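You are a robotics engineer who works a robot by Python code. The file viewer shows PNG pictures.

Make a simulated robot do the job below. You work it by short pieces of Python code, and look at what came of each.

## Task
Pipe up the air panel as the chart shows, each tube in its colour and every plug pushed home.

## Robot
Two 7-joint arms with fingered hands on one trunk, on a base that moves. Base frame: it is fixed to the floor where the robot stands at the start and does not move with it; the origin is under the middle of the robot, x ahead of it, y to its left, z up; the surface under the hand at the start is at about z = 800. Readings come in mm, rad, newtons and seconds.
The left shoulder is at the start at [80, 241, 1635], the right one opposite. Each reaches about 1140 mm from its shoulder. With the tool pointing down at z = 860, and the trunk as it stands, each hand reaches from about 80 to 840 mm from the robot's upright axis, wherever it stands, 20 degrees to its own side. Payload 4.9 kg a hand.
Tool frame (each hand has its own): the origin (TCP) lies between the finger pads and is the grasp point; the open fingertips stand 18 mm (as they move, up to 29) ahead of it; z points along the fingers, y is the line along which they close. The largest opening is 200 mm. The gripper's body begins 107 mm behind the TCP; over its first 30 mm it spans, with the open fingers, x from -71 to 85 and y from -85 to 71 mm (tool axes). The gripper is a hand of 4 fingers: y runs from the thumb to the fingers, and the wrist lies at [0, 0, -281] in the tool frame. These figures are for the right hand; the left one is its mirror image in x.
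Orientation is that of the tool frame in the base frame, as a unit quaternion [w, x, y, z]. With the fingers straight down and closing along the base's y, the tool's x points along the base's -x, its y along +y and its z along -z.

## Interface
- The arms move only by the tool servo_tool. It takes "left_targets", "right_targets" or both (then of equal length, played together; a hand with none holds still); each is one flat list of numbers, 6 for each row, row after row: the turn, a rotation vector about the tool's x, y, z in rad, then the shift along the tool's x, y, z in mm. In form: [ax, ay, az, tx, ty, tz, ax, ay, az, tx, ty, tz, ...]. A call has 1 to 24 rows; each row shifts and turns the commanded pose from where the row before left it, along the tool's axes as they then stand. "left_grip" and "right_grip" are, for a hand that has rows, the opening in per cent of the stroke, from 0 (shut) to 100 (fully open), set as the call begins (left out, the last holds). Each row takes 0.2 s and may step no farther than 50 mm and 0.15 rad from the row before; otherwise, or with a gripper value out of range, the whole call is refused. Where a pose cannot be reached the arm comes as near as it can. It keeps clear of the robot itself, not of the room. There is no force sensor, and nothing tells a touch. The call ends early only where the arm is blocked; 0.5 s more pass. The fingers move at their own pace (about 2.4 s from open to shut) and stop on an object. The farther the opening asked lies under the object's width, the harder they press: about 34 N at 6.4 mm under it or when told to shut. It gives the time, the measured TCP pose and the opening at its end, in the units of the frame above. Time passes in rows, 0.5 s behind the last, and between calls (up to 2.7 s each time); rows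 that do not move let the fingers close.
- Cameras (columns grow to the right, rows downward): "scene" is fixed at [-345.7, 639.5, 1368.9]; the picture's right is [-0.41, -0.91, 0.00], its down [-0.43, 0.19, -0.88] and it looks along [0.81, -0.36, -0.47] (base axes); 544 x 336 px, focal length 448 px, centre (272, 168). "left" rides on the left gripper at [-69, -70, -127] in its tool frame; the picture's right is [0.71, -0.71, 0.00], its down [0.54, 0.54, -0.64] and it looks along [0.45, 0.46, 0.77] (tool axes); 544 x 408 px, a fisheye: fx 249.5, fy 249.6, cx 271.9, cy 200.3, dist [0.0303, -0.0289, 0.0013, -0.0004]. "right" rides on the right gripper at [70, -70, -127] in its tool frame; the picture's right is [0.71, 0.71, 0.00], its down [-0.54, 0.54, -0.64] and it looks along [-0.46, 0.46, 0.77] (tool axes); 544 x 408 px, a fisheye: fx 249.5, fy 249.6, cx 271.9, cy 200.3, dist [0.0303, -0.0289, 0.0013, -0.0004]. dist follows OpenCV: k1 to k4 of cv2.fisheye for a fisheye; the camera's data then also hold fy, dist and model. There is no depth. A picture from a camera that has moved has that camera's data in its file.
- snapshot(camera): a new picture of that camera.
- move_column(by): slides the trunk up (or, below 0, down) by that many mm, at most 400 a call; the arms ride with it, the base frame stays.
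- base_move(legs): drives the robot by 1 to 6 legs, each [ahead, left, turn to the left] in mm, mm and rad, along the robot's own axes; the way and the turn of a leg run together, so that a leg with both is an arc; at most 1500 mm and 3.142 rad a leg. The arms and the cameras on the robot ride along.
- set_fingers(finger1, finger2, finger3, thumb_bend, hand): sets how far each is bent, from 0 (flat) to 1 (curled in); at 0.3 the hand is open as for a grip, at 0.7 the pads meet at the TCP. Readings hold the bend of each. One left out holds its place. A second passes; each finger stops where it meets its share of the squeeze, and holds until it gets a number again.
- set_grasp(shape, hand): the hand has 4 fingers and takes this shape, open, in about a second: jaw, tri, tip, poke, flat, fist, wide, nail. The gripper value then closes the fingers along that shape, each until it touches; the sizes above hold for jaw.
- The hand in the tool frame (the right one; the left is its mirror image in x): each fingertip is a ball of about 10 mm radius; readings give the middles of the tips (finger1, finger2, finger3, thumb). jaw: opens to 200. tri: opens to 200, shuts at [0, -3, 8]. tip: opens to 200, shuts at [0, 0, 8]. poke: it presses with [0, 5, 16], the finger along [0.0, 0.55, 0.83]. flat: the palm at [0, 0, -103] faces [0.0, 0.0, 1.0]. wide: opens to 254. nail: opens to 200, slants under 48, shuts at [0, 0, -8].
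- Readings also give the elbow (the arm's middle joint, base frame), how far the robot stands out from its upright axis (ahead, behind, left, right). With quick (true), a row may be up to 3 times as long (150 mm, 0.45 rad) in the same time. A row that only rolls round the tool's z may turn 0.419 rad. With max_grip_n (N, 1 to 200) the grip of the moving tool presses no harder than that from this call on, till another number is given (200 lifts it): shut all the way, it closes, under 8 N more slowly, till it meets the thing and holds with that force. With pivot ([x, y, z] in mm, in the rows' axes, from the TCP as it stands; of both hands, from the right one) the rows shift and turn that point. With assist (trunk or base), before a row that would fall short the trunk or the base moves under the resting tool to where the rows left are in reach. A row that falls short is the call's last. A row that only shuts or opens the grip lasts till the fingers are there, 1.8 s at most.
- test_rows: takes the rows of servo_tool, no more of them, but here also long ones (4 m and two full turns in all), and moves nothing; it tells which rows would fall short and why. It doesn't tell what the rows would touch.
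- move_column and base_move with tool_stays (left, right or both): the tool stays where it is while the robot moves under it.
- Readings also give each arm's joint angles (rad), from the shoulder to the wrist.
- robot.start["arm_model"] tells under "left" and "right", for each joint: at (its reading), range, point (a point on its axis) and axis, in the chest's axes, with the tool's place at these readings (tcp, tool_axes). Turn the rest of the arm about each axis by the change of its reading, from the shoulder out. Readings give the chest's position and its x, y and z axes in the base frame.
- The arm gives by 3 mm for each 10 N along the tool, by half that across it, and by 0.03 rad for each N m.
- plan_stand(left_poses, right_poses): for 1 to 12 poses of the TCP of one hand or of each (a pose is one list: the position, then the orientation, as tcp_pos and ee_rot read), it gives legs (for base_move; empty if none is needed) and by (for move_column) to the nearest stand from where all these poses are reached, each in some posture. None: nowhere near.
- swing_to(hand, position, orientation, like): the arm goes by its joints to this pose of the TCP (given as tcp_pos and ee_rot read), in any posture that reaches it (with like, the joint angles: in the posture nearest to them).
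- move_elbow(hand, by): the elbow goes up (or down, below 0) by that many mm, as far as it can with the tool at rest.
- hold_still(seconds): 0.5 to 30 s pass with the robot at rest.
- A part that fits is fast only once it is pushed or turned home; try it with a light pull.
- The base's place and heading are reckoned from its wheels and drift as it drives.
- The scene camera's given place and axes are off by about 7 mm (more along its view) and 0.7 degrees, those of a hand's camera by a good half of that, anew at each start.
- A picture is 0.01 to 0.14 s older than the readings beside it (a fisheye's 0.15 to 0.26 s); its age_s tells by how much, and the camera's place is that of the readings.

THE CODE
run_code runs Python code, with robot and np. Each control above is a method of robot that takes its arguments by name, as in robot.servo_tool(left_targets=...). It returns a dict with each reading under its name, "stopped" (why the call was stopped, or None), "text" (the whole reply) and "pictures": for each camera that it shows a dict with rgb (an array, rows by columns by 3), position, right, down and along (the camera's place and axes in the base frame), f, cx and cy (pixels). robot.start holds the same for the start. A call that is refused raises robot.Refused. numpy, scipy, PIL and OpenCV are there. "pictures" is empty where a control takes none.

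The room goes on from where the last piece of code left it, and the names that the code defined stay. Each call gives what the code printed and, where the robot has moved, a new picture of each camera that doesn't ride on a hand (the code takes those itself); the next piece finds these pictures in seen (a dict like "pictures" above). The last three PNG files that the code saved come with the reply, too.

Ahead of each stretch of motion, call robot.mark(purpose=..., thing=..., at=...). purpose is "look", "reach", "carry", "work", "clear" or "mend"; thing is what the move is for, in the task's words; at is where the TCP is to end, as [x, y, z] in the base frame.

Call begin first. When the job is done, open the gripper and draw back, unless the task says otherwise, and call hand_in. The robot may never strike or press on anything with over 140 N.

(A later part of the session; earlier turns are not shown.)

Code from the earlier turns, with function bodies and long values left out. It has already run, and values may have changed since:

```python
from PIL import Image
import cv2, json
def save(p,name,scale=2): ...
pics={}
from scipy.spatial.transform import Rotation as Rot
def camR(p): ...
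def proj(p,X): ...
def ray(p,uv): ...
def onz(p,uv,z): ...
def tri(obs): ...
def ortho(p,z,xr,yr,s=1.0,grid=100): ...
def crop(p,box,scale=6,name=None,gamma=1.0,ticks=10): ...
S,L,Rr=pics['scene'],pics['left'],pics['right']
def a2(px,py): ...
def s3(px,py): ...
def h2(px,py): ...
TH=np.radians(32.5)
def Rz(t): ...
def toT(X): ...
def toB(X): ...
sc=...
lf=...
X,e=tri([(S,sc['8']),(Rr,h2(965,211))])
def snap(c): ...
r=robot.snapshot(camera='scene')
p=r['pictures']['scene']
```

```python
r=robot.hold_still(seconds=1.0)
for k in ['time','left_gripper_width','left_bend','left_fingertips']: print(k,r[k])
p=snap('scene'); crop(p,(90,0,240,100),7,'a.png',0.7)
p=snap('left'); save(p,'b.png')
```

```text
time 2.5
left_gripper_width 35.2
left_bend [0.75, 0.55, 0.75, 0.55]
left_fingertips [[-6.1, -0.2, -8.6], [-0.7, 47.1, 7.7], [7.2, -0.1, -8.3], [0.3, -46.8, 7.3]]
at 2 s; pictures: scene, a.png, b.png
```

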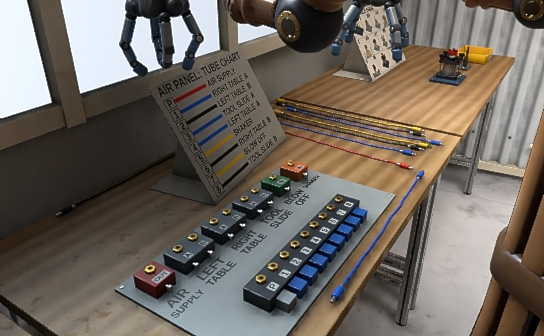

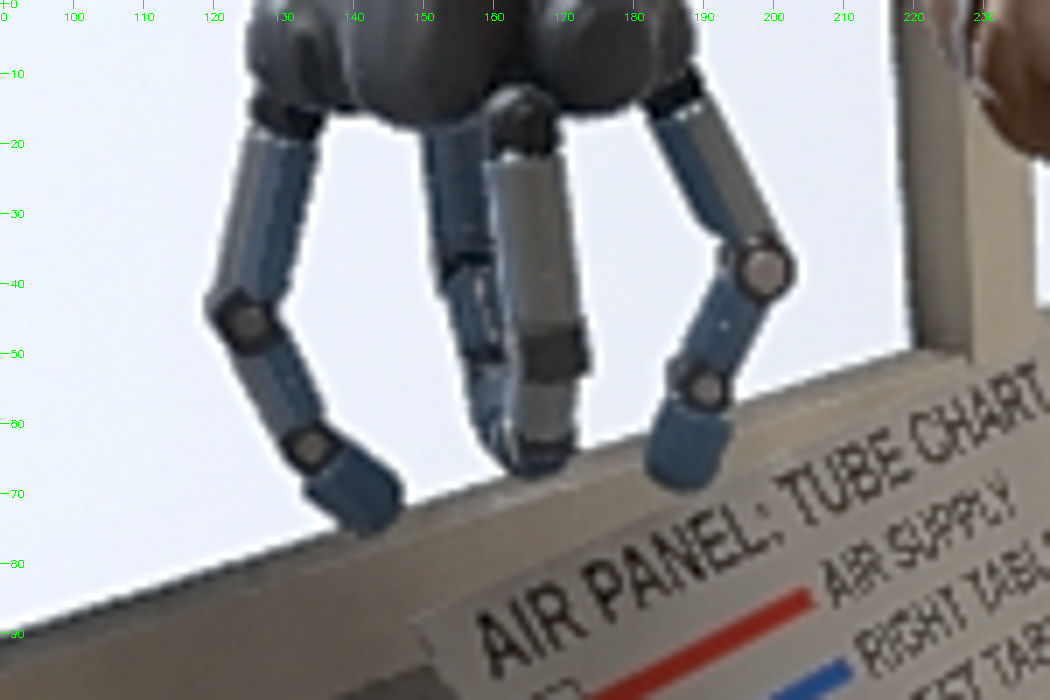

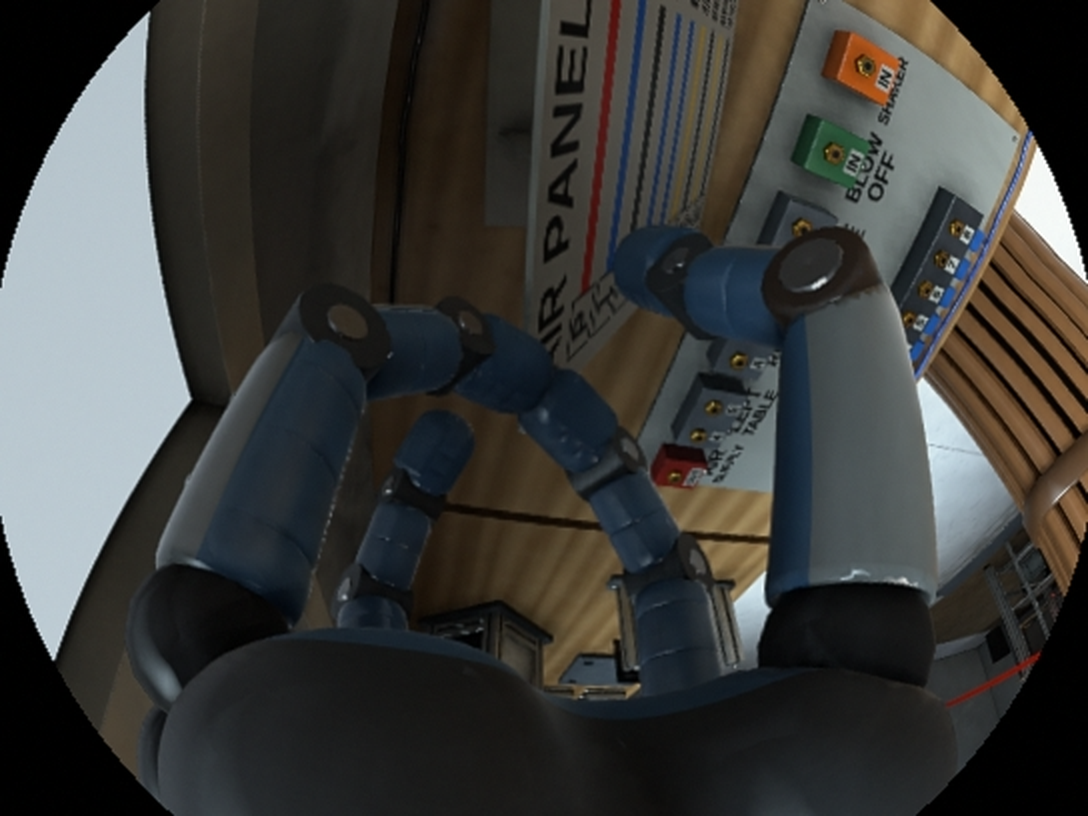

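```python
def fr(r,h='left'): print(r['time'],r[h+'_gripper_width'],r[h+'_bend'],r[h+'_fingertips'])
r=robot.set_fingers(finger1=0.6,finger3=1.0,hand='left'); fr(r)
r=robot.hold_still(seconds=0.7); fr(r)
r=robot.hold_still(seconds=0.7); fr(r)
p=snap('scene'); crop(p,(90,0,240,100),7,'a.png',0.7)
p=snap('left'); save(p,'b.png')
```

```text
3.9 43.5 [0.6, 0.55, 0.98, 0.55] [[-34.6, -0.5, 8.4], [-0.7, 47.1, 7.7], [-27.1, 1.1, -52.5], [0.3, -46.8, 7.3]]
4.6 43.5 [0.6, 0.55, 1.0, 0.55] [[-34.6, -0.5, 8.4], [-0.7, 47.1, 7.7], [-25.8, -0.6, -57.1], [0.3, -46.8, 7.3]]
5.3 43.5 [0.6, 0.55, 1.0, 0.55] [[-34.6, -0.5, 8.4], [-0.7, 47.1, 7.7], [-25.8, -0.6, -57.1], [0.3, -46.8, 7.3]]
at 5 s; pictures: scene, a.png, b.png
```

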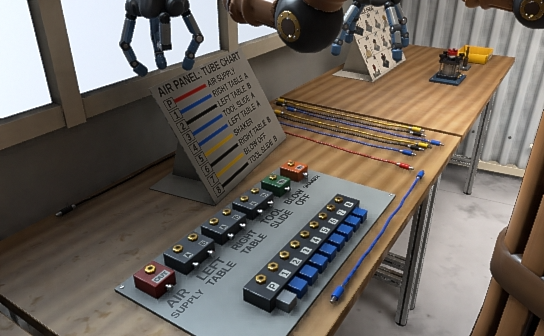

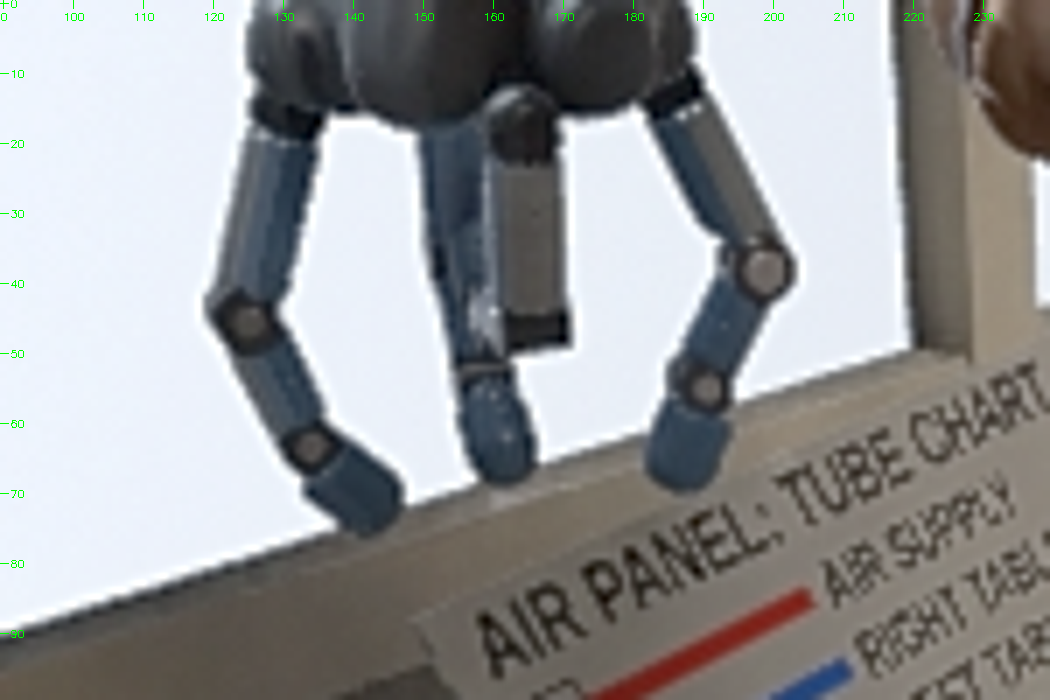

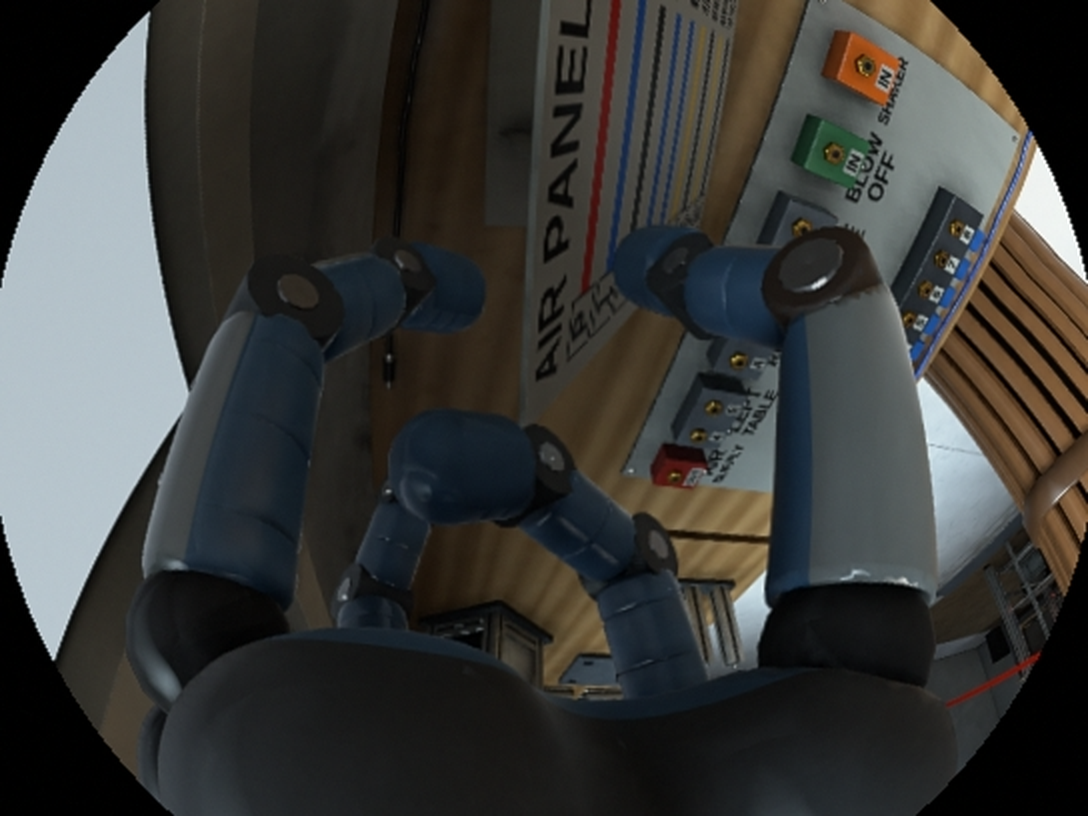

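```python
r=robot.set_fingers(finger1=0.85,finger2=0.6,thumb_bend=0.6,hand='left'); fr(r)
r=robot.hold_still(seconds=0.5); fr(r)
last=r
p=snap('scene'); crop(p,(90,0,240,100),7,'a.png',0.7)
p=snap('left'); save(p,'b.png')
AM=robot.start['arm_model']
def fk(h,q):
    m=AM[h]; T=np.eye(4); pts=[]; axs=[]
    for i in range(7):
        a=np.array(m['axis'][i]); a/=np.linalg.norm(a); pt=np.array(m['point'][i])
        pts.append(T[:3,:3]@pt+T[:3,3]); axs.append(T[:3,:3]@a)
        R=Rot.from_rotvec(a*(q[i]-m['at'][i])).as_matrix()
        M=np.eye(4); M[:3,:3]=R; M[:3,3]=pt-R@pt; T=T@M
    return T[:3,:3]@np.array(m['tcp'])+T[:3,3], T[:3,:3]@np.array(m['tool_axes']).T, np.array(pts), np.array(axs)
for h in ['left','right']:
    P,R,pts,axs=fk(h,r[h+'_joint angles']); C=np.array(r['chest axes']).T
    print(h,C@P+r['chest position'],r[h+'_tcp_pos'],C@pts[3]+r['chest position'],r[h+'_elbow'])
    print(np.linalg.norm(pts[3]-pts[1]),np.linalg.norm(pts[5]-pts[3]),np.linalg.norm(P-pts[5]))
```

```text
6.7 31.6 [0.84, 0.6, 1.0, 0.6] [[13.9, 0.0, -19.5], [-0.4, 34.7, 7.5], [-25.5, 0.1, -58.3], [0.3, -35.2, 8.4]]
7.2 29.2 [0.84, 0.6, 1.0, 0.61] [[15.5, -0.2, -19.9], [-0.4, 34.7, 7.5], [-25.5, 0.1, -58.3], [-0.6, -33.4, 6.8]]
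left [ 650.50610069  450.6513192  1107.13509066] [654.7, 452.2, 1102.5] [ 299.89346058  279.78189904 1246.08411525] [299.9, 281.4, 1244.3]
449.11513108882355 414.8989871737564 280.7079265084236
right [ 662.76401592 -113.48031561 1094.39936169] [667.0, -111.9, 1090.9] [ 295.58850251 -253.52946531 1241.91383979] [298.5, -253.8, 1242.3]
449.1412023680081 414.88429220835746 280.7079265185854
at 7 s; pictures: scene, a.png, b.png
```

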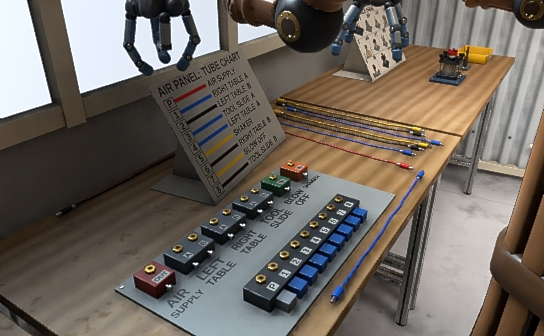

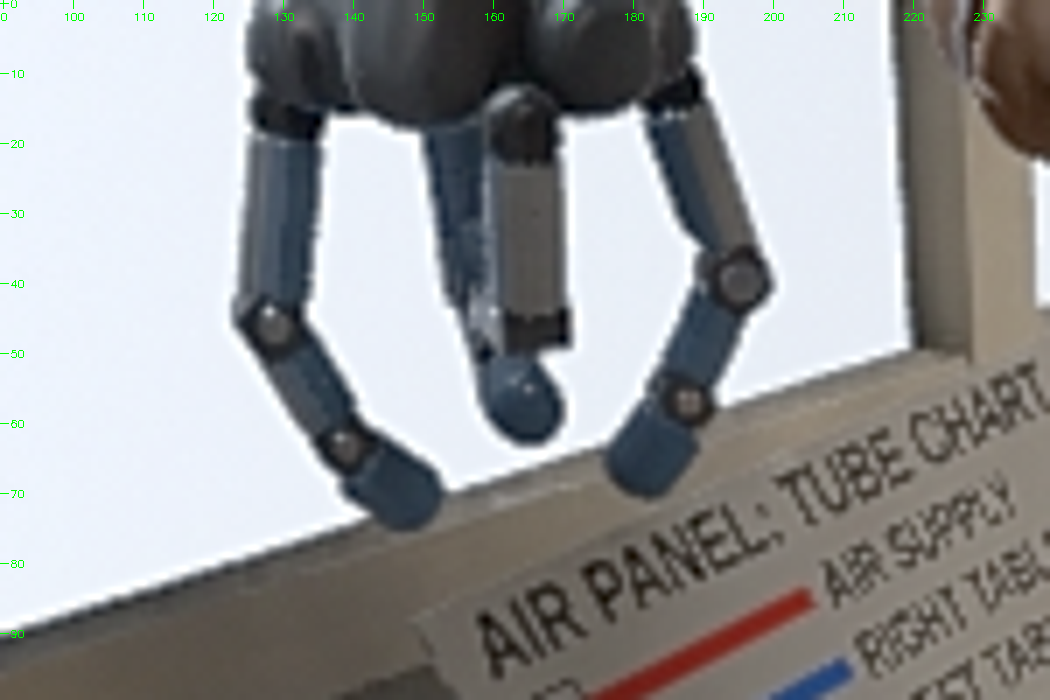

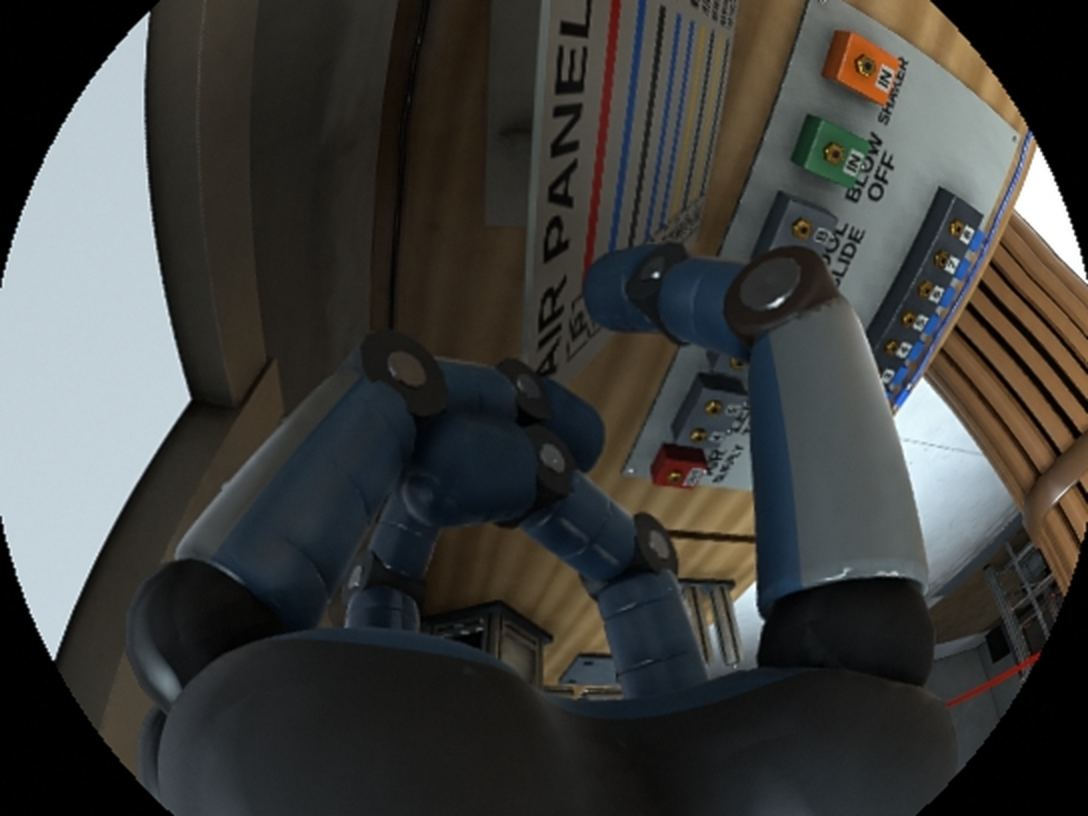

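```python
def qR(q): return Rot.from_quat([q[1],q[2],q[3],q[0]]).as_matrix()
def pose(r,h): return np.array(r[h+'_tcp_pos']),qR(r[h+'_ee_rot'])
def onplane(p,uv,P0,n):
    d=ray(p,uv); o=np.asarray(p['position']); return o+d*((P0-o)@n)/(d@n)
P,R=pose(last,'left')
def c7(px,py): return (90+px/7-0.5,py/7-0.5)
def fin(px,py,off): 
    X=onplane(S,c7(px,py),P+R[:,0]*off,R[:,0]); return ((X-P)@R).round(1)[1:]
for nm,pts in {'f2 .6':[(288,112,0),(275,322,10),(345,445,9),(410,497,0)],'th .6':[(672,85,0),(740,275,10),(690,403,9),(640,465,0)],'f2 .55':[(288,112,0),(248,323,10),(312,448,9),(370,503,0)],'th .55':[(672,85,0),(765,270,10),(707,387,9),(678,460,0)]}.items():
    print(nm,[fin(*a) for a in pts])
pl=snap('left')
print('cam in tool',(np.array(pl['position'])-P)@R, camR(pl)@R)
def fin2(px,py,off):
    X=onplane(pl,h2(px,py),P+R[:,1]*off,R[:,1]); return ((X-P)@R).round(1)[[0,2]]
print('f1',fin2(402,367,-11),fin2(527,385,-10),fin2(575,430,0))
print('f3',fin2(657,545,-11),fin2(552,456,-10),fin2(440,480,0))
def fin3(px,py,off):
    X=onplane(pl,h2(px,py),P+R[:,0]*off,R[:,0]); return ((X-P)@R).round(1)[[1,2]]
print('th',fin3(770,283,-11),fin3(655,268,-10),fin3(622,293,0))
print(proj(pl,P+np.array(last['left_fingertips'])@R.T)*2+1)
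```

```text
f2 .6 [array([  60.5, -107.7]), array([ 74.4, -49.8]), array([ 59.2, -10.7]), array([40.6, 10.1])]
th .6 [array([ -54.9, -107.4]), array([-68.7, -50.6]), array([-49.2, -11.9]), array([-33.1,   8.5])]
f2 .55 [array([  60.5, -107.7]), array([ 82.2, -50.3]), array([ 69.1, -10.9]), array([53.1, 10.5])]
th .55 [array([ -54.9, -107.4]), array([-76.9, -51.4]), array([-55.1, -16.4]), array([-45.6,   8.3])]
cam in tool [ -70.20429277  -71.0493201  -127.05790565] [[ 7.07917951e-01 -7.06293497e-01  1.42404946e-04]
 [ 5.39805785e-01  5.40801632e-01 -6.44986797e-01]
 [ 4.55561334e-01  4.56771750e-01  7.64094418e-01]]
f1 [-50.2 -49.3] [-16.  -23.7] [ 14.3 -10.9]
f3 [ 33.6 -51.4] [ -6.8 -43.3] [-30.3 -59.5]
th [-73.8 -44. ] [-52.5  -5.7] [-35.8  15.3]
[[579.3018847  451.73307966]
 [476.33854992 423.5176233 ]
 [458.35013218 486.5303227 ]
 [618.44953045 309.41739626]]
at 7 s; pictures: none, as the robot has not moved
```

```python
LOG=[]   # every picture with the readings beside it
def keep(r):
    global last
    if 'left_tcp_pos' in r: last=r
    if r.get('stopped'): print('STOPPED:',r['stopped'])
    return r
def shot(c,tag=''):
    p=dict(snap(c)); p['cam']=c; p['r']={k:v for k,v in last.items() if k not in('pictures','text')}; p['tag']=tag; p['id']=len(LOG); LOG.append(p); return p
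def leg_to(uT,vT,hd):
    x,y,h=last['robot x, y, heading']; tgt=toB([uT,vT,0])[:2]; d=Rz(-h)[:2,:2]@(tgt-[x,y]); t=hd-h
    if abs(t)>1e-3:
        A=np.array([[np.sin(t),-(1-np.cos(t))],[1-np.cos(t),np.sin(t)]])/t; d=np.linalg.solve(A,d)
    return [float(d[0]),float(d[1]),float(t)]
for c in ['left','right','scene']: shot(c,'start')
robot.mark(purpose="reach",thing="red tube's near plug",at=toB([345,-361,812]).round().tolist())
r=keep(robot.set_fingers(finger1=1.0,finger2=0.6,finger3=0.58,thumb_bend=0.6,hand='right')); fr(r,'right')
lg=leg_to(-50,-50,TH); print(lg)
r=keep(robot.base_move(legs=[lg])); fr(r,'right')
r=keep(robot.set_fingers(finger3=0.84,hand='right')); fr(r,'right')
print(r['text'])
for c in ['left','right','scene']: p=shot(c,'faced'); save(p,c+'.png')
```

```text
9.3 23.9 [0.76, 0.6, 0.57, 0.6] [[4.3, 0.2, -9.1], [0.1, 35.3, 8.9], [-43.3, 0.3, 8.0], [0.3, -35.3, 9.1]]
[-36.725383528974, -60.53867323075503, 0.5712320068981571]
11.7 63.3 [1.0, 0.6, 0.57, 0.6] [[-26.0, 0.0, -56.7], [0.1, 35.3, 8.9], [-43.3, 0.3, 8.0], [0.3, -35.3, 9.1]]
13.0 63.3 [1.0, 0.6, 0.77, 0.6] [[-26.0, 0.0, -56.7], [0.1, 35.3, 8.9], [0.5, 0.8, -8.4], [0.3, -35.3, 9.1]]
time: 13.0
left_tcp_pos: [286.1, 669.0, 1104.1]
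left_ee_rot: [0.0, -0.284, 0.959, -0.001]
left_gripper_width: 26.7
left_shape: fingers
left_bend: [0.84, 0.6, 1.0, 0.61]
left_fingertips: [[15.5, -0.2, -19.9], [-0.4, 34.7, 7.5], [-25.5, 0.1, -58.3], [-0.4, -30.5, 4.5]]
left_joint angles: [0.117, 0.433, 0.318, 1.609, -0.143, -2.018, 1.101]
left_elbow: [81.7, 330.4, 1245.3]
right_tcp_pos: [601.9, 201.3, 1091.6]
right_ee_rot: [-0.001, -0.283, 0.959, -0.001]
right_gripper_width: 63.3
right_shape: fingers
right_bend: [1.0, 0.6, 0.77, 0.6]
right_fingertips: [[-26.0, 0.0, -56.7], [0.1, 35.3, 8.9], [0.5, 0.8, -8.4], [0.3, -35.3, 9.1]]
right_joint angles: [0.148, 0.415, -0.483, 1.634, 0.206, -1.997, -1.185]
right_elbow: [367.3, -118.5, 1239.5]
trunk travel left (down, up): [-653.0, 187.0]
robot x, y, heading: [-16.0, -67.6, 0.578]
stands out: [749.0, 300.0, 538.0, 328.0]
chest position: [-14.3, -61.2, 1634.8]
chest axes: [[0.8397, 0.543, -0.0044], [-0.543, 0.8397, -0.0008], [0.0032, 0.003, 1.0]]
at 13 s; pictures: scene, left.png, right.png, scene.png
```

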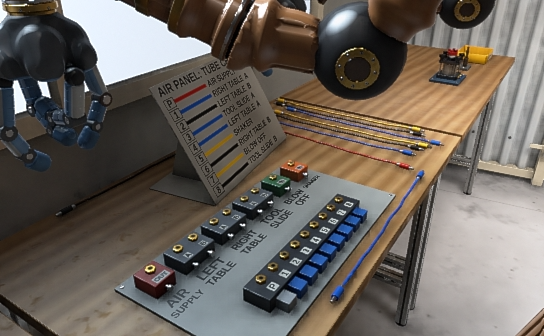

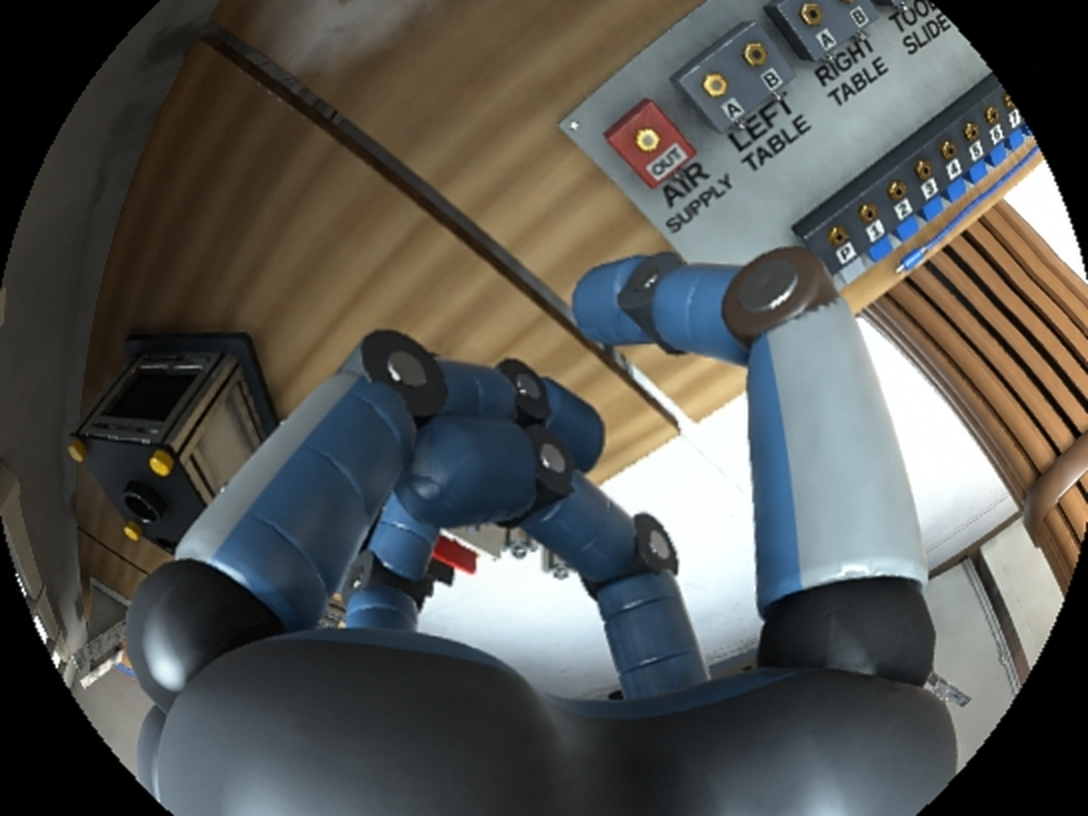

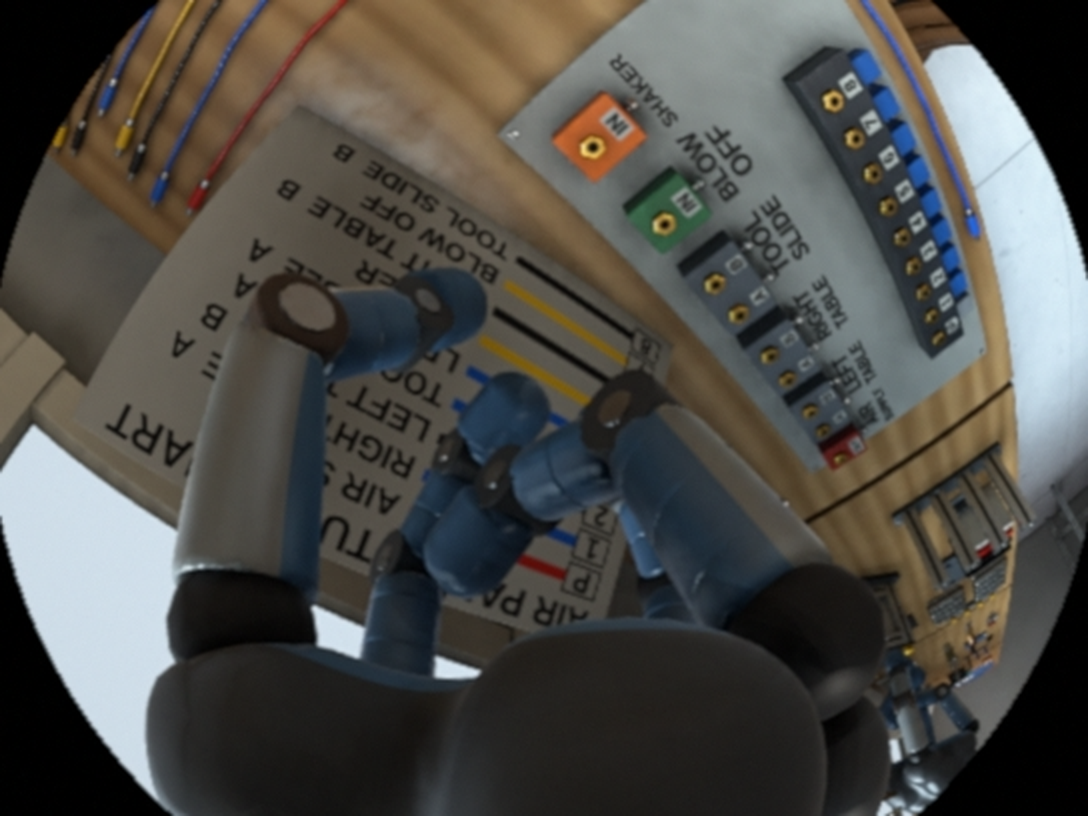

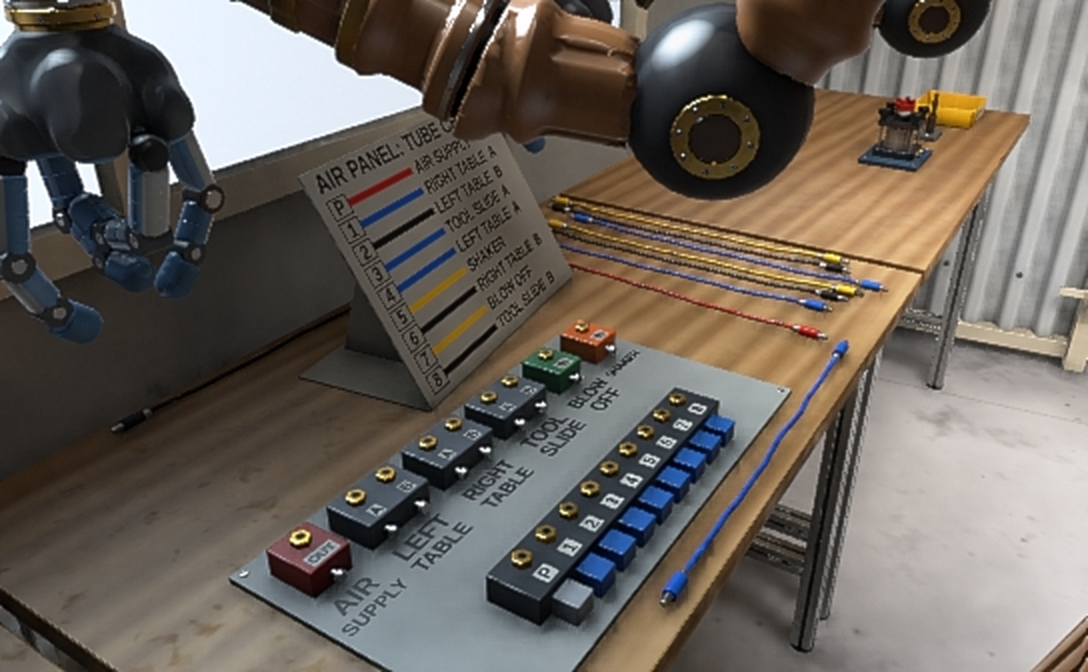

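```python
PORT={'AS':[567.6,333.6],'LA':[568.1,263.3],'LB':[568.6,221.4],'RA':[569,157.7],'RB':[569,116.4],'TA':[569.5,53.2],'TB':[570,11.1],'BO':[570.5,-61.5],'SH':[571,-147]}
for i,k in enumerate('P12345678'): PORT[k]=[391+0.25*i,245.5-38*i]
PORT={k:np.array(v+[843.]) for k,v in PORT.items()}
def patch(p,Xt,half=16,s=4,gamma=0.8):
    g=(np.arange(-half*s,half*s+1))/s
    V,U=np.meshgrid(-g,-g)
    X=np.stack([Xt[0]+U,Xt[1]+V,np.full_like(U,Xt[2])],-1)
    uv=proj(p,toB(X)).astype(np.float32)
    return cv2.remap(np.asarray(p['rgb']).astype(np.uint8),uv[...,0],uv[...,1],cv2.INTER_CUBIC)
def sheet(rows,name):
    w=max(sum(i.shape[1] for i in r) for r in rows)
    out=[np.pad(np.hstack(r),((0,2),(0,w-sum(i.shape[1] for i in r)),(0,0))) for r in rows]
    Image.fromarray(np.vstack(out)).save(name)
def marked(im):
    im=im.copy(); c=im.shape[0]//2; cv2.drawMarker(im,(c,c),(0,255,0),cv2.MARKER_CROSS,8,1); return im
for nm,c,idx in [('L0','left',0),('R0','right',0)]:
    p=dict(pics[c]); p['cam']=c; p['r']={k:v for k,v in robot.start.items() if k not in('pictures','text')}; p['tag']='init'; p['id']=len(LOG); LOG.append(p)
print([(p['id'],p['cam'],p['tag']) for p in LOG])
ids=[0,7,3,4,5]
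sheet([[marked(patch(LOG[i],PORT[k])) for k in list(PORT)[:9]] for i in ids],'a.png')
sheet([[marked(patch(LOG[i],PORT[k])) for k in list(PORT)[9:]] for i in ids],'b.png')
```

```text
[(0, 'left', 'start'), (1, 'right', 'start'), (2, 'scene', 'start'), (3, 'left', 'faced'), (4, 'right', 'faced'), (5, 'scene', 'faced'), (6, 'left', 'init'), (7, 'right', 'init')]
at 13 s; pictures: a.png, b.png
```

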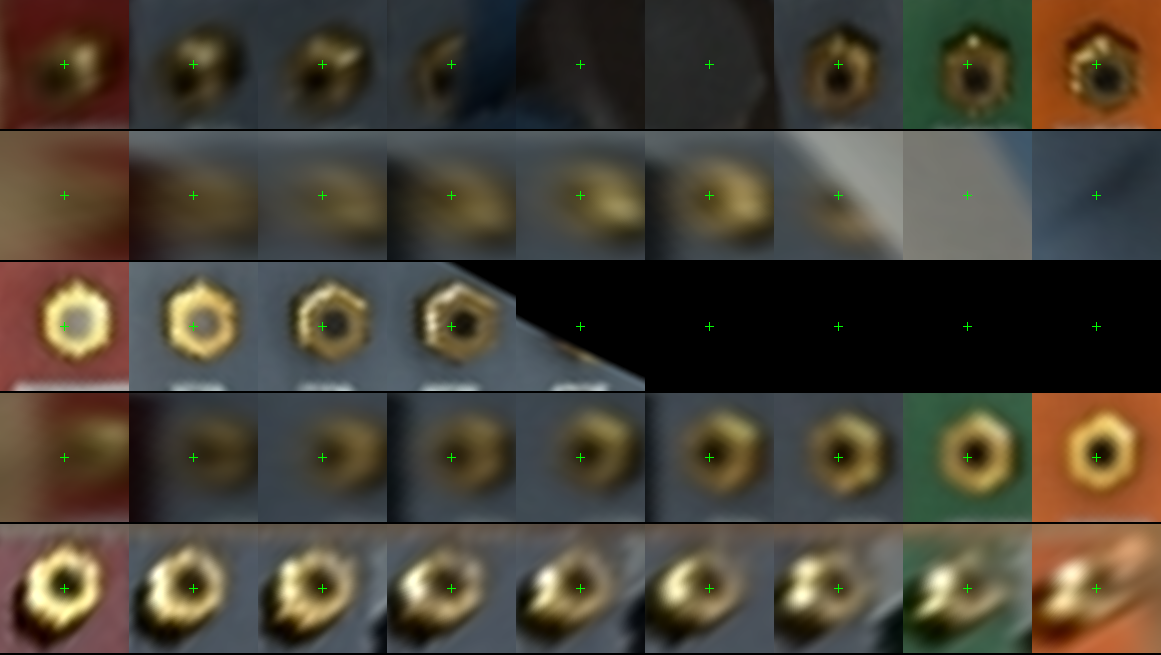

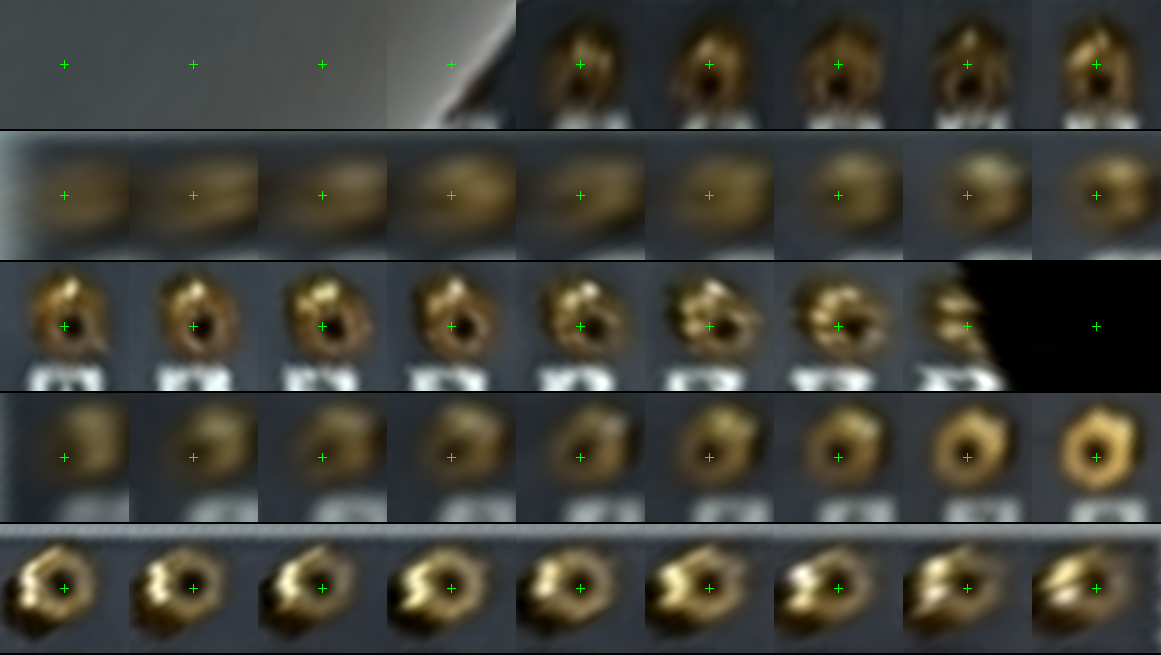

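```python
from scipy.spatial.transform import Slerp
from scipy.interpolate import CubicSpline, PchipInterpolator
K=np.array([0,0,1.])
def unit(v): v=np.asarray(v,float); return v/np.linalg.norm(v)
def poseT(h,r=None):
    r=r or last; P,R=pose(r,h); return toT(P),Rz(-TH)@R
def hdir(deg): return np.array([np.cos(np.radians(deg)),np.sin(np.radians(deg)),0])
def frame(z,x):
    z=unit(z); x=unit(x-z*(x@z)); return np.column_stack([x,np.cross(z,x),z])
def R_pickA(sdeg,alpha=50,h='right'):
    a=np.radians(alpha); s=hdir(sdeg); sg=1 if h=='right' else -1
    return frame(np.cos(a)*s-np.sin(a)*K, sg*(np.sin(a)*s+np.cos(a)*K))
def R_insA(ddeg,alpha=50,h='right'):
    a=np.radians(alpha); d=hdir(ddeg); sg=1 if h=='right' else -1
    return frame(np.sin(a)*d-np.cos(a)*K, sg*(-np.cos(a)*d-np.sin(a)*K))
def R_B(ddeg,beta,camdir,h='left'):
    b=np.radians(beta); z=np.sin(b)*hdir(ddeg)-np.cos(b)*K
    c=unit(camdir-z*(np.asarray(camdir)@z)); e=np.cross(z,c)
    x=unit(-c+e) if h=='left' else unit(c+e)
    return frame(z,x)
def dense(P0,R0,wps,smooth=True,n=400):
    Ps=np.array([P0]+[np.asarray(w[0],float) for w in wps]); Rs=Rot.from_matrix([R0]+[w[1] for w in wps])
    seg=[max(np.linalg.norm(Ps[i+1]-Ps[i])/50,(Rs[i].inv()*Rs[i+1]).magnitude()/0.15,1e-3) for i in range(len(wps))]
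    s=np.r_[0,np.cumsum(seg)]; t=np.linspace(0,s[-1],n)
    P=PchipInterpolator(s,Ps)(t) if (smooth and len(wps)>1) else np.stack([np.interp(t,s,Ps[:,i]) for i in range(3)],1)
    R=Slerp(s,Rs)(t)
    d=np.maximum(np.linalg.norm(np.diff(P,axis=0),axis=1)/50,(R[:-1].inv()*R[1:]).magnitude()/0.15)+1e-9
    return P,R,np.r_[0,np.cumsum(d)]
def profile(n,ramp=3):
    w=np.array([min(1,(i+0.7)/ramp,(n-i-0.3)/ramp) for i in range(n)]); return np.cumsum(w)/w.sum(), 1/w.sum()*w.max()
def need(L,speed,ramp=3):
    n=1
    while profile(n,ramp)[1]*L>speed*0.97: n+=1
    return n
def sample(D,n,ramp=3):
    P,R,L=D; f=profile(n,ramp)[0]*L[-1]; f=np.minimum(f,L[-1])
    return np.stack([np.interp(f,L,P[:,i]) for i in range(3)],1), Slerp(L,R)(f).as_matrix()
def torows(P0,R0,Ps,Rs):
    out=[]
    for P,R in zip(Ps,Rs):
        out.append(list(Rot.from_matrix(R0.T@R).as_rotvec())+list(R0.T@(P-P0))); P0,R0=P,R
    return np.array(out)
def plan(left=None,right=None,speed=0.9,n=None,ramp=3,smooth=True):
    D={h:dense(*poseT(h),w,smooth) for h,w in (('left',left),('right',right)) if w}
    n=max([n or 1]+[need(d[2][-1],speed,ramp) for d in D.values()])
    return {h:torows(*poseT(h),*sample(d,n,ramp)) for h,d in D.items()}
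def test(rows):
    a={h+'_targets':[float(x) for x in v[:24].ravel()] for h,v in rows.items()}
    print(len(next(iter(rows.values()))),'rows;',robot.test_rows(**a)['text'])
def run(rows,**kw):
    n=len(next(iter(rows.values())))
    for i in range(0,n,24):
        a={h+'_targets':[float(x) for x in v[i:i+24].ravel()] for h,v in rows.items()}
        r=keep(robot.servo_tool(**a,**kw)); kw={k:v for k,v in kw.items() if not k.endswith('_grip')}
        if r.get('stopped'): break
    return r
def show(hs=('left','right')):
    for h in hs:
        P,R=poseT(h); print(h,P.round(1),'z',R[:,2].round(3),'x',R[:,0].round(3),'q',last[h+'_joint angles'],'elb',toT(last[h+'_elbow']).round(),last[h+'_bend'],last[h+'_fingertips'])
    print('t',last['time'],'base',toT(list(last['robot x, y, heading'][:2])+[0]).round(1)[:2],round(last['robot x, y, heading'][2]-TH,4),'chest z',last['chest position'][2])
show()
PIN=np.array([0,0,8.])
Rp=R_pickA(175); gp=np.array([345,-361,811.])
RB0=R_B(-90,30,np.array([1.,0,0]))
print(RB0@np.array([-69,-70,-127]))
rows=plan(right=[(np.array([500,-320,1060.]),Rot.from_matrix([poseT('right')[1],Rp]).mean().as_matrix()),(gp-Rp@PIN+[0,0,70],Rp)],left=[(np.array([540,230,1040.]),RB0)])
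test(rows)
```

```text
left [ 600.7  410.5 1104.1] z [-0.001 -0.002 -1.   ] x [-1.    -0.009  0.001] q [0.117, 0.433, 0.318, 1.609, -0.143, -2.018, 1.101] elb [ 246.  235. 1245.] [0.84, 0.6, 1.0, 0.61] [[15.5, -0.2, -19.9], [-0.4, 34.7, 7.5], [-25.5, 0.1, -58.3], [-0.4, -30.5, 4.5]]
right [ 615.8 -153.6 1091.6] z [-0.002 -0.001 -1.   ] x [-1.    -0.007  0.002] q [0.148, 0.415, -0.483, 1.634, 0.206, -1.997, -1.185] elb [ 246. -297. 1240.] [1.0, 0.6, 0.77, 0.6] [[-26.0, 0.0, -56.7], [0.1, 35.3, 8.9], [0.5, 0.8, -8.4], [0.3, -35.3, 9.1]]
t 13.0 base [-49.8 -48.4] 0.0108 chest z 1634.8
[ 98.28784258  62.88762756 110.33877967]
13 rows; every row is in reach
left fingertips at the last pose, as now bent (base frame): [[321.0, 477.0, 1062.0], [300.0, 484.0, 1021.0], [322.0, 529.0, 1081.0], [361.0, 476.0, 1047.0]]
right fingertips at the last pose, as now bent (base frame): [[540.0, -91.0, 913.0], [468.0, -88.0, 880.0], [493.0, -115.0, 893.0], [501.0, -151.0, 880.0]]
at 13 s; pictures: scene
```

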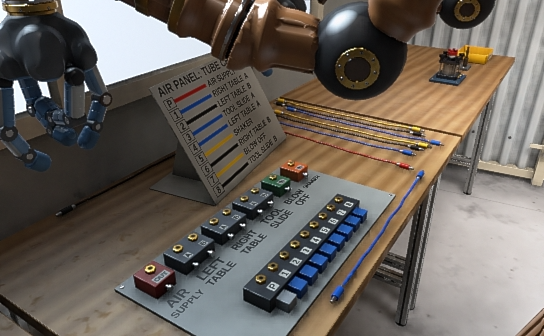

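```python
robot.mark(purpose="reach",thing="red tube's near plug",at=toB(gp).round().tolist())
r=run(rows,left_grip=45); show()
for c in ['left','right','scene']: p=shot(c,'pre red'); save(p,c+'.png')
```

```text
left [ 538.8  228.4 1039.7] z [-0.003 -0.5   -0.866] x [-0.71  -0.609  0.354] q [-0.667, 0.876, 1.749, 1.663, -0.611, -1.958, 1.293] elb [ 317.   23. 1343.] [0.52, 0.52, 0.52, 0.52] [[-54.2, -0.3, 7.7], [0.0, 53.9, 9.0], [54.4, 0.2, 8.4], [0.7, -54.3, 7.9]]
right [ 349.2 -361.3  885.7] z [-0.638  0.058 -0.768] x [-0.765  0.067  0.641] q [1.108, 0.778, -1.943, 1.314, 1.203, -1.705, -0.997] elb [ 199. -542. 1307.] [1.0, 0.6, 0.83, 0.61] [[-25.0, -0.3, -57.2], [-0.2, 34.8, 9.6], [14.4, 0.5, -18.5], [-0.5, -31.2, 4.4]]
t 17.1 base [-49.8 -48.4] 0.0108 chest z 1635.0
at 17 s; pictures: scene, left.png, right.png, scene.png
```

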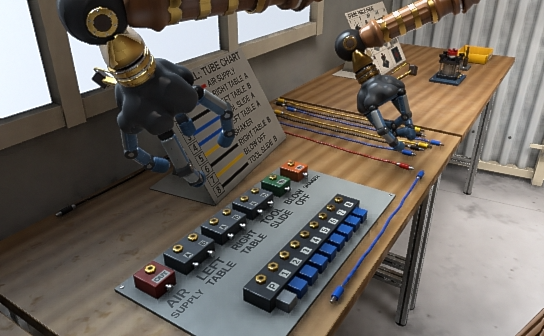

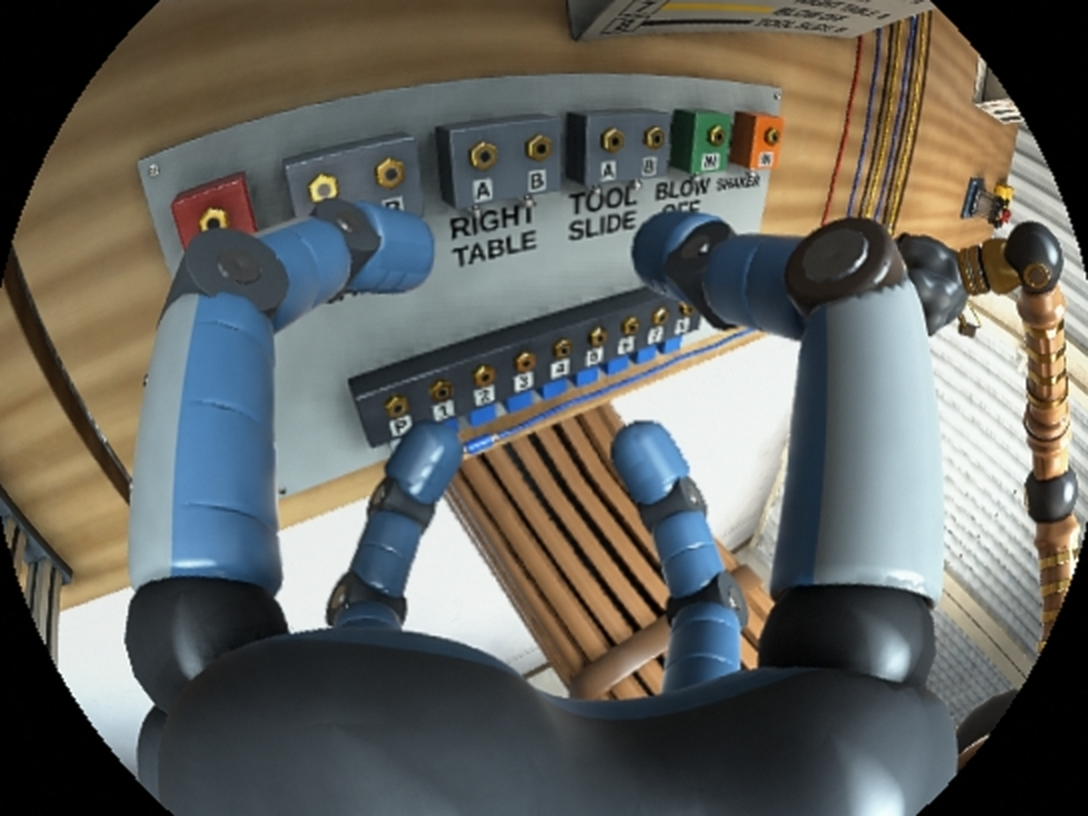

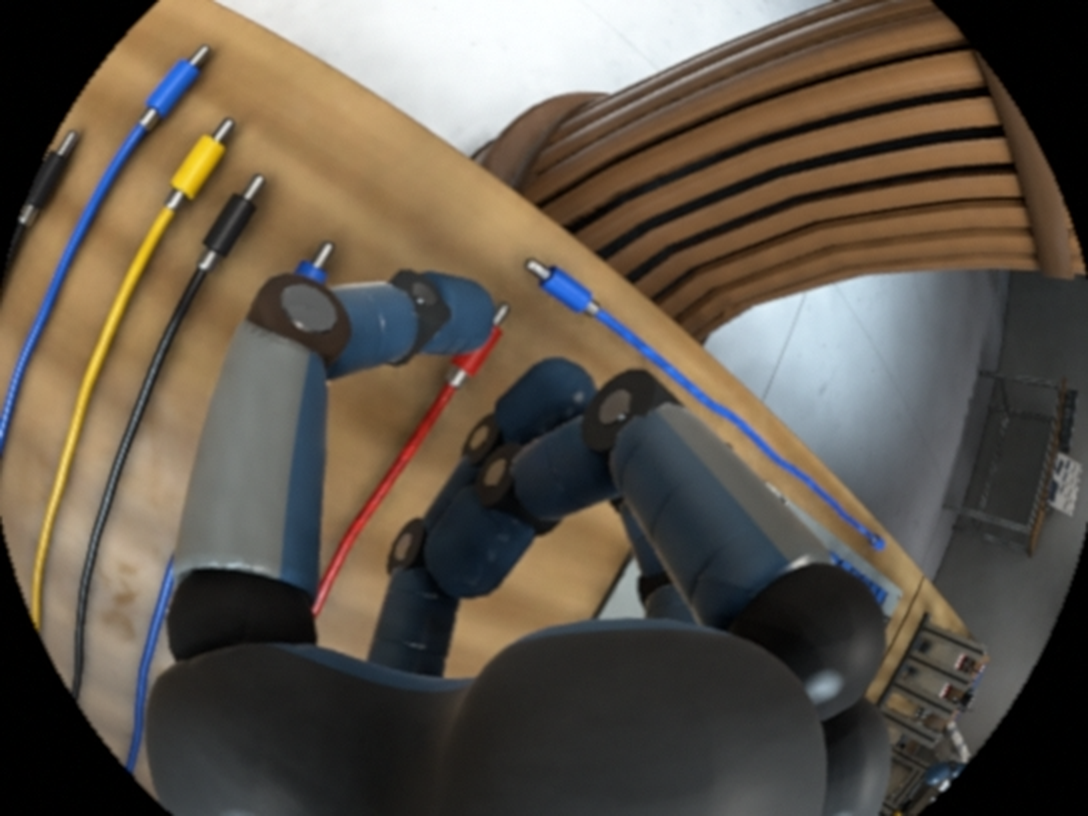

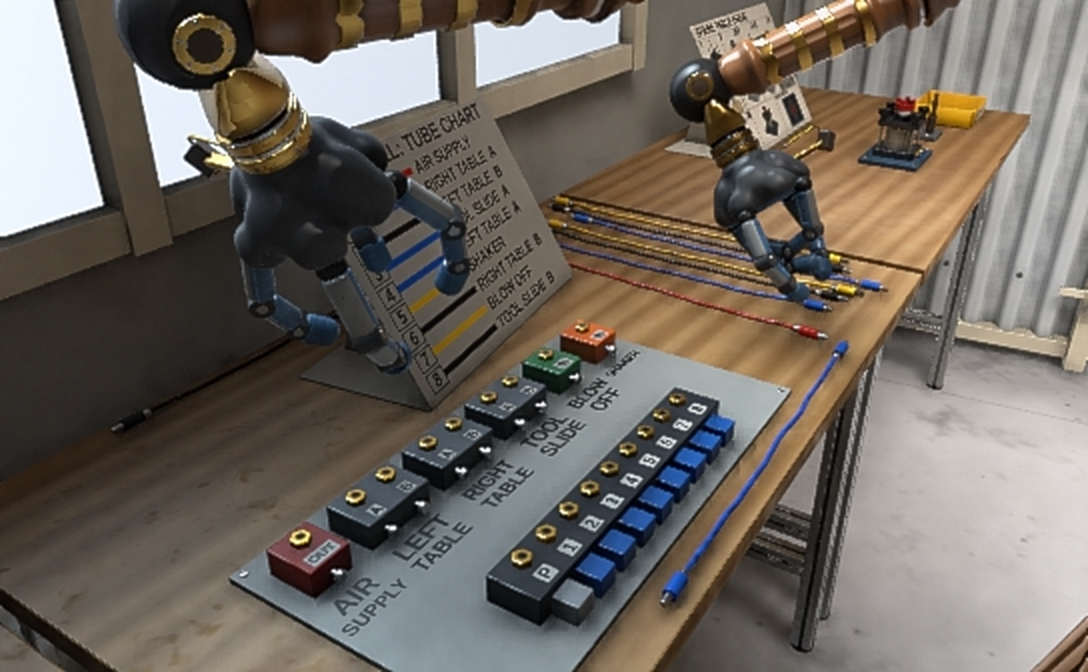

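```python
pR=LOG[-2]; pL=LOG[-3]
crop(pR,(0,10,180,160),7,'a.png',0.8)
crop(pR,(200,115,320,215),9,'b.png',0.8)
def orthoT(p,z,ur,vr,s=4,grid=20,gamma=0.8):
    us=np.arange(ur[1],ur[0],-1/s); vs=np.arange(vr[1],vr[0],-1/s)
    V,U=np.meshgrid(vs,us)
    uv=proj(p,toB(np.stack([U,V,np.full_like(U,z)],-1))).astype(np.float32)
    im=cv2.remap(np.asarray(p['rgb']).astype(np.uint8),uv[...,0],uv[...,1],cv2.INTER_CUBIC)
    im=np.ascontiguousarray((255*(im/255.)**gamma).astype(np.uint8))
    if grid:
        for x in range(int(np.ceil(ur[0]/grid))*grid,int(ur[1])+1,grid):
            rr=int((ur[1]-x)*s); cv2.putText(im,str(x),(2,rr-2),0,0.4,(255,255,255),1)
            for y in range(int(np.ceil(vr[0]/grid))*grid,int(vr[1])+1,grid):
                c=int((vr[1]-y)*s); cv2.drawMarker(im,(c,rr),(0,255,0),cv2.MARKER_CROSS,5,1)
        for y in range(int(np.ceil(vr[0]/grid))*grid,int(vr[1])+1,grid):
            cv2.putText(im,str(y),(int((vr[1]-y)*s)+2,12),0,0.4,(255,255,255),1)
    return im
Image.fromarray(orthoT(pR,806,(260,440),(-620,-320))).save('c.png')
```

```text
at 17 s; pictures: a.png, b.png, c.png
```

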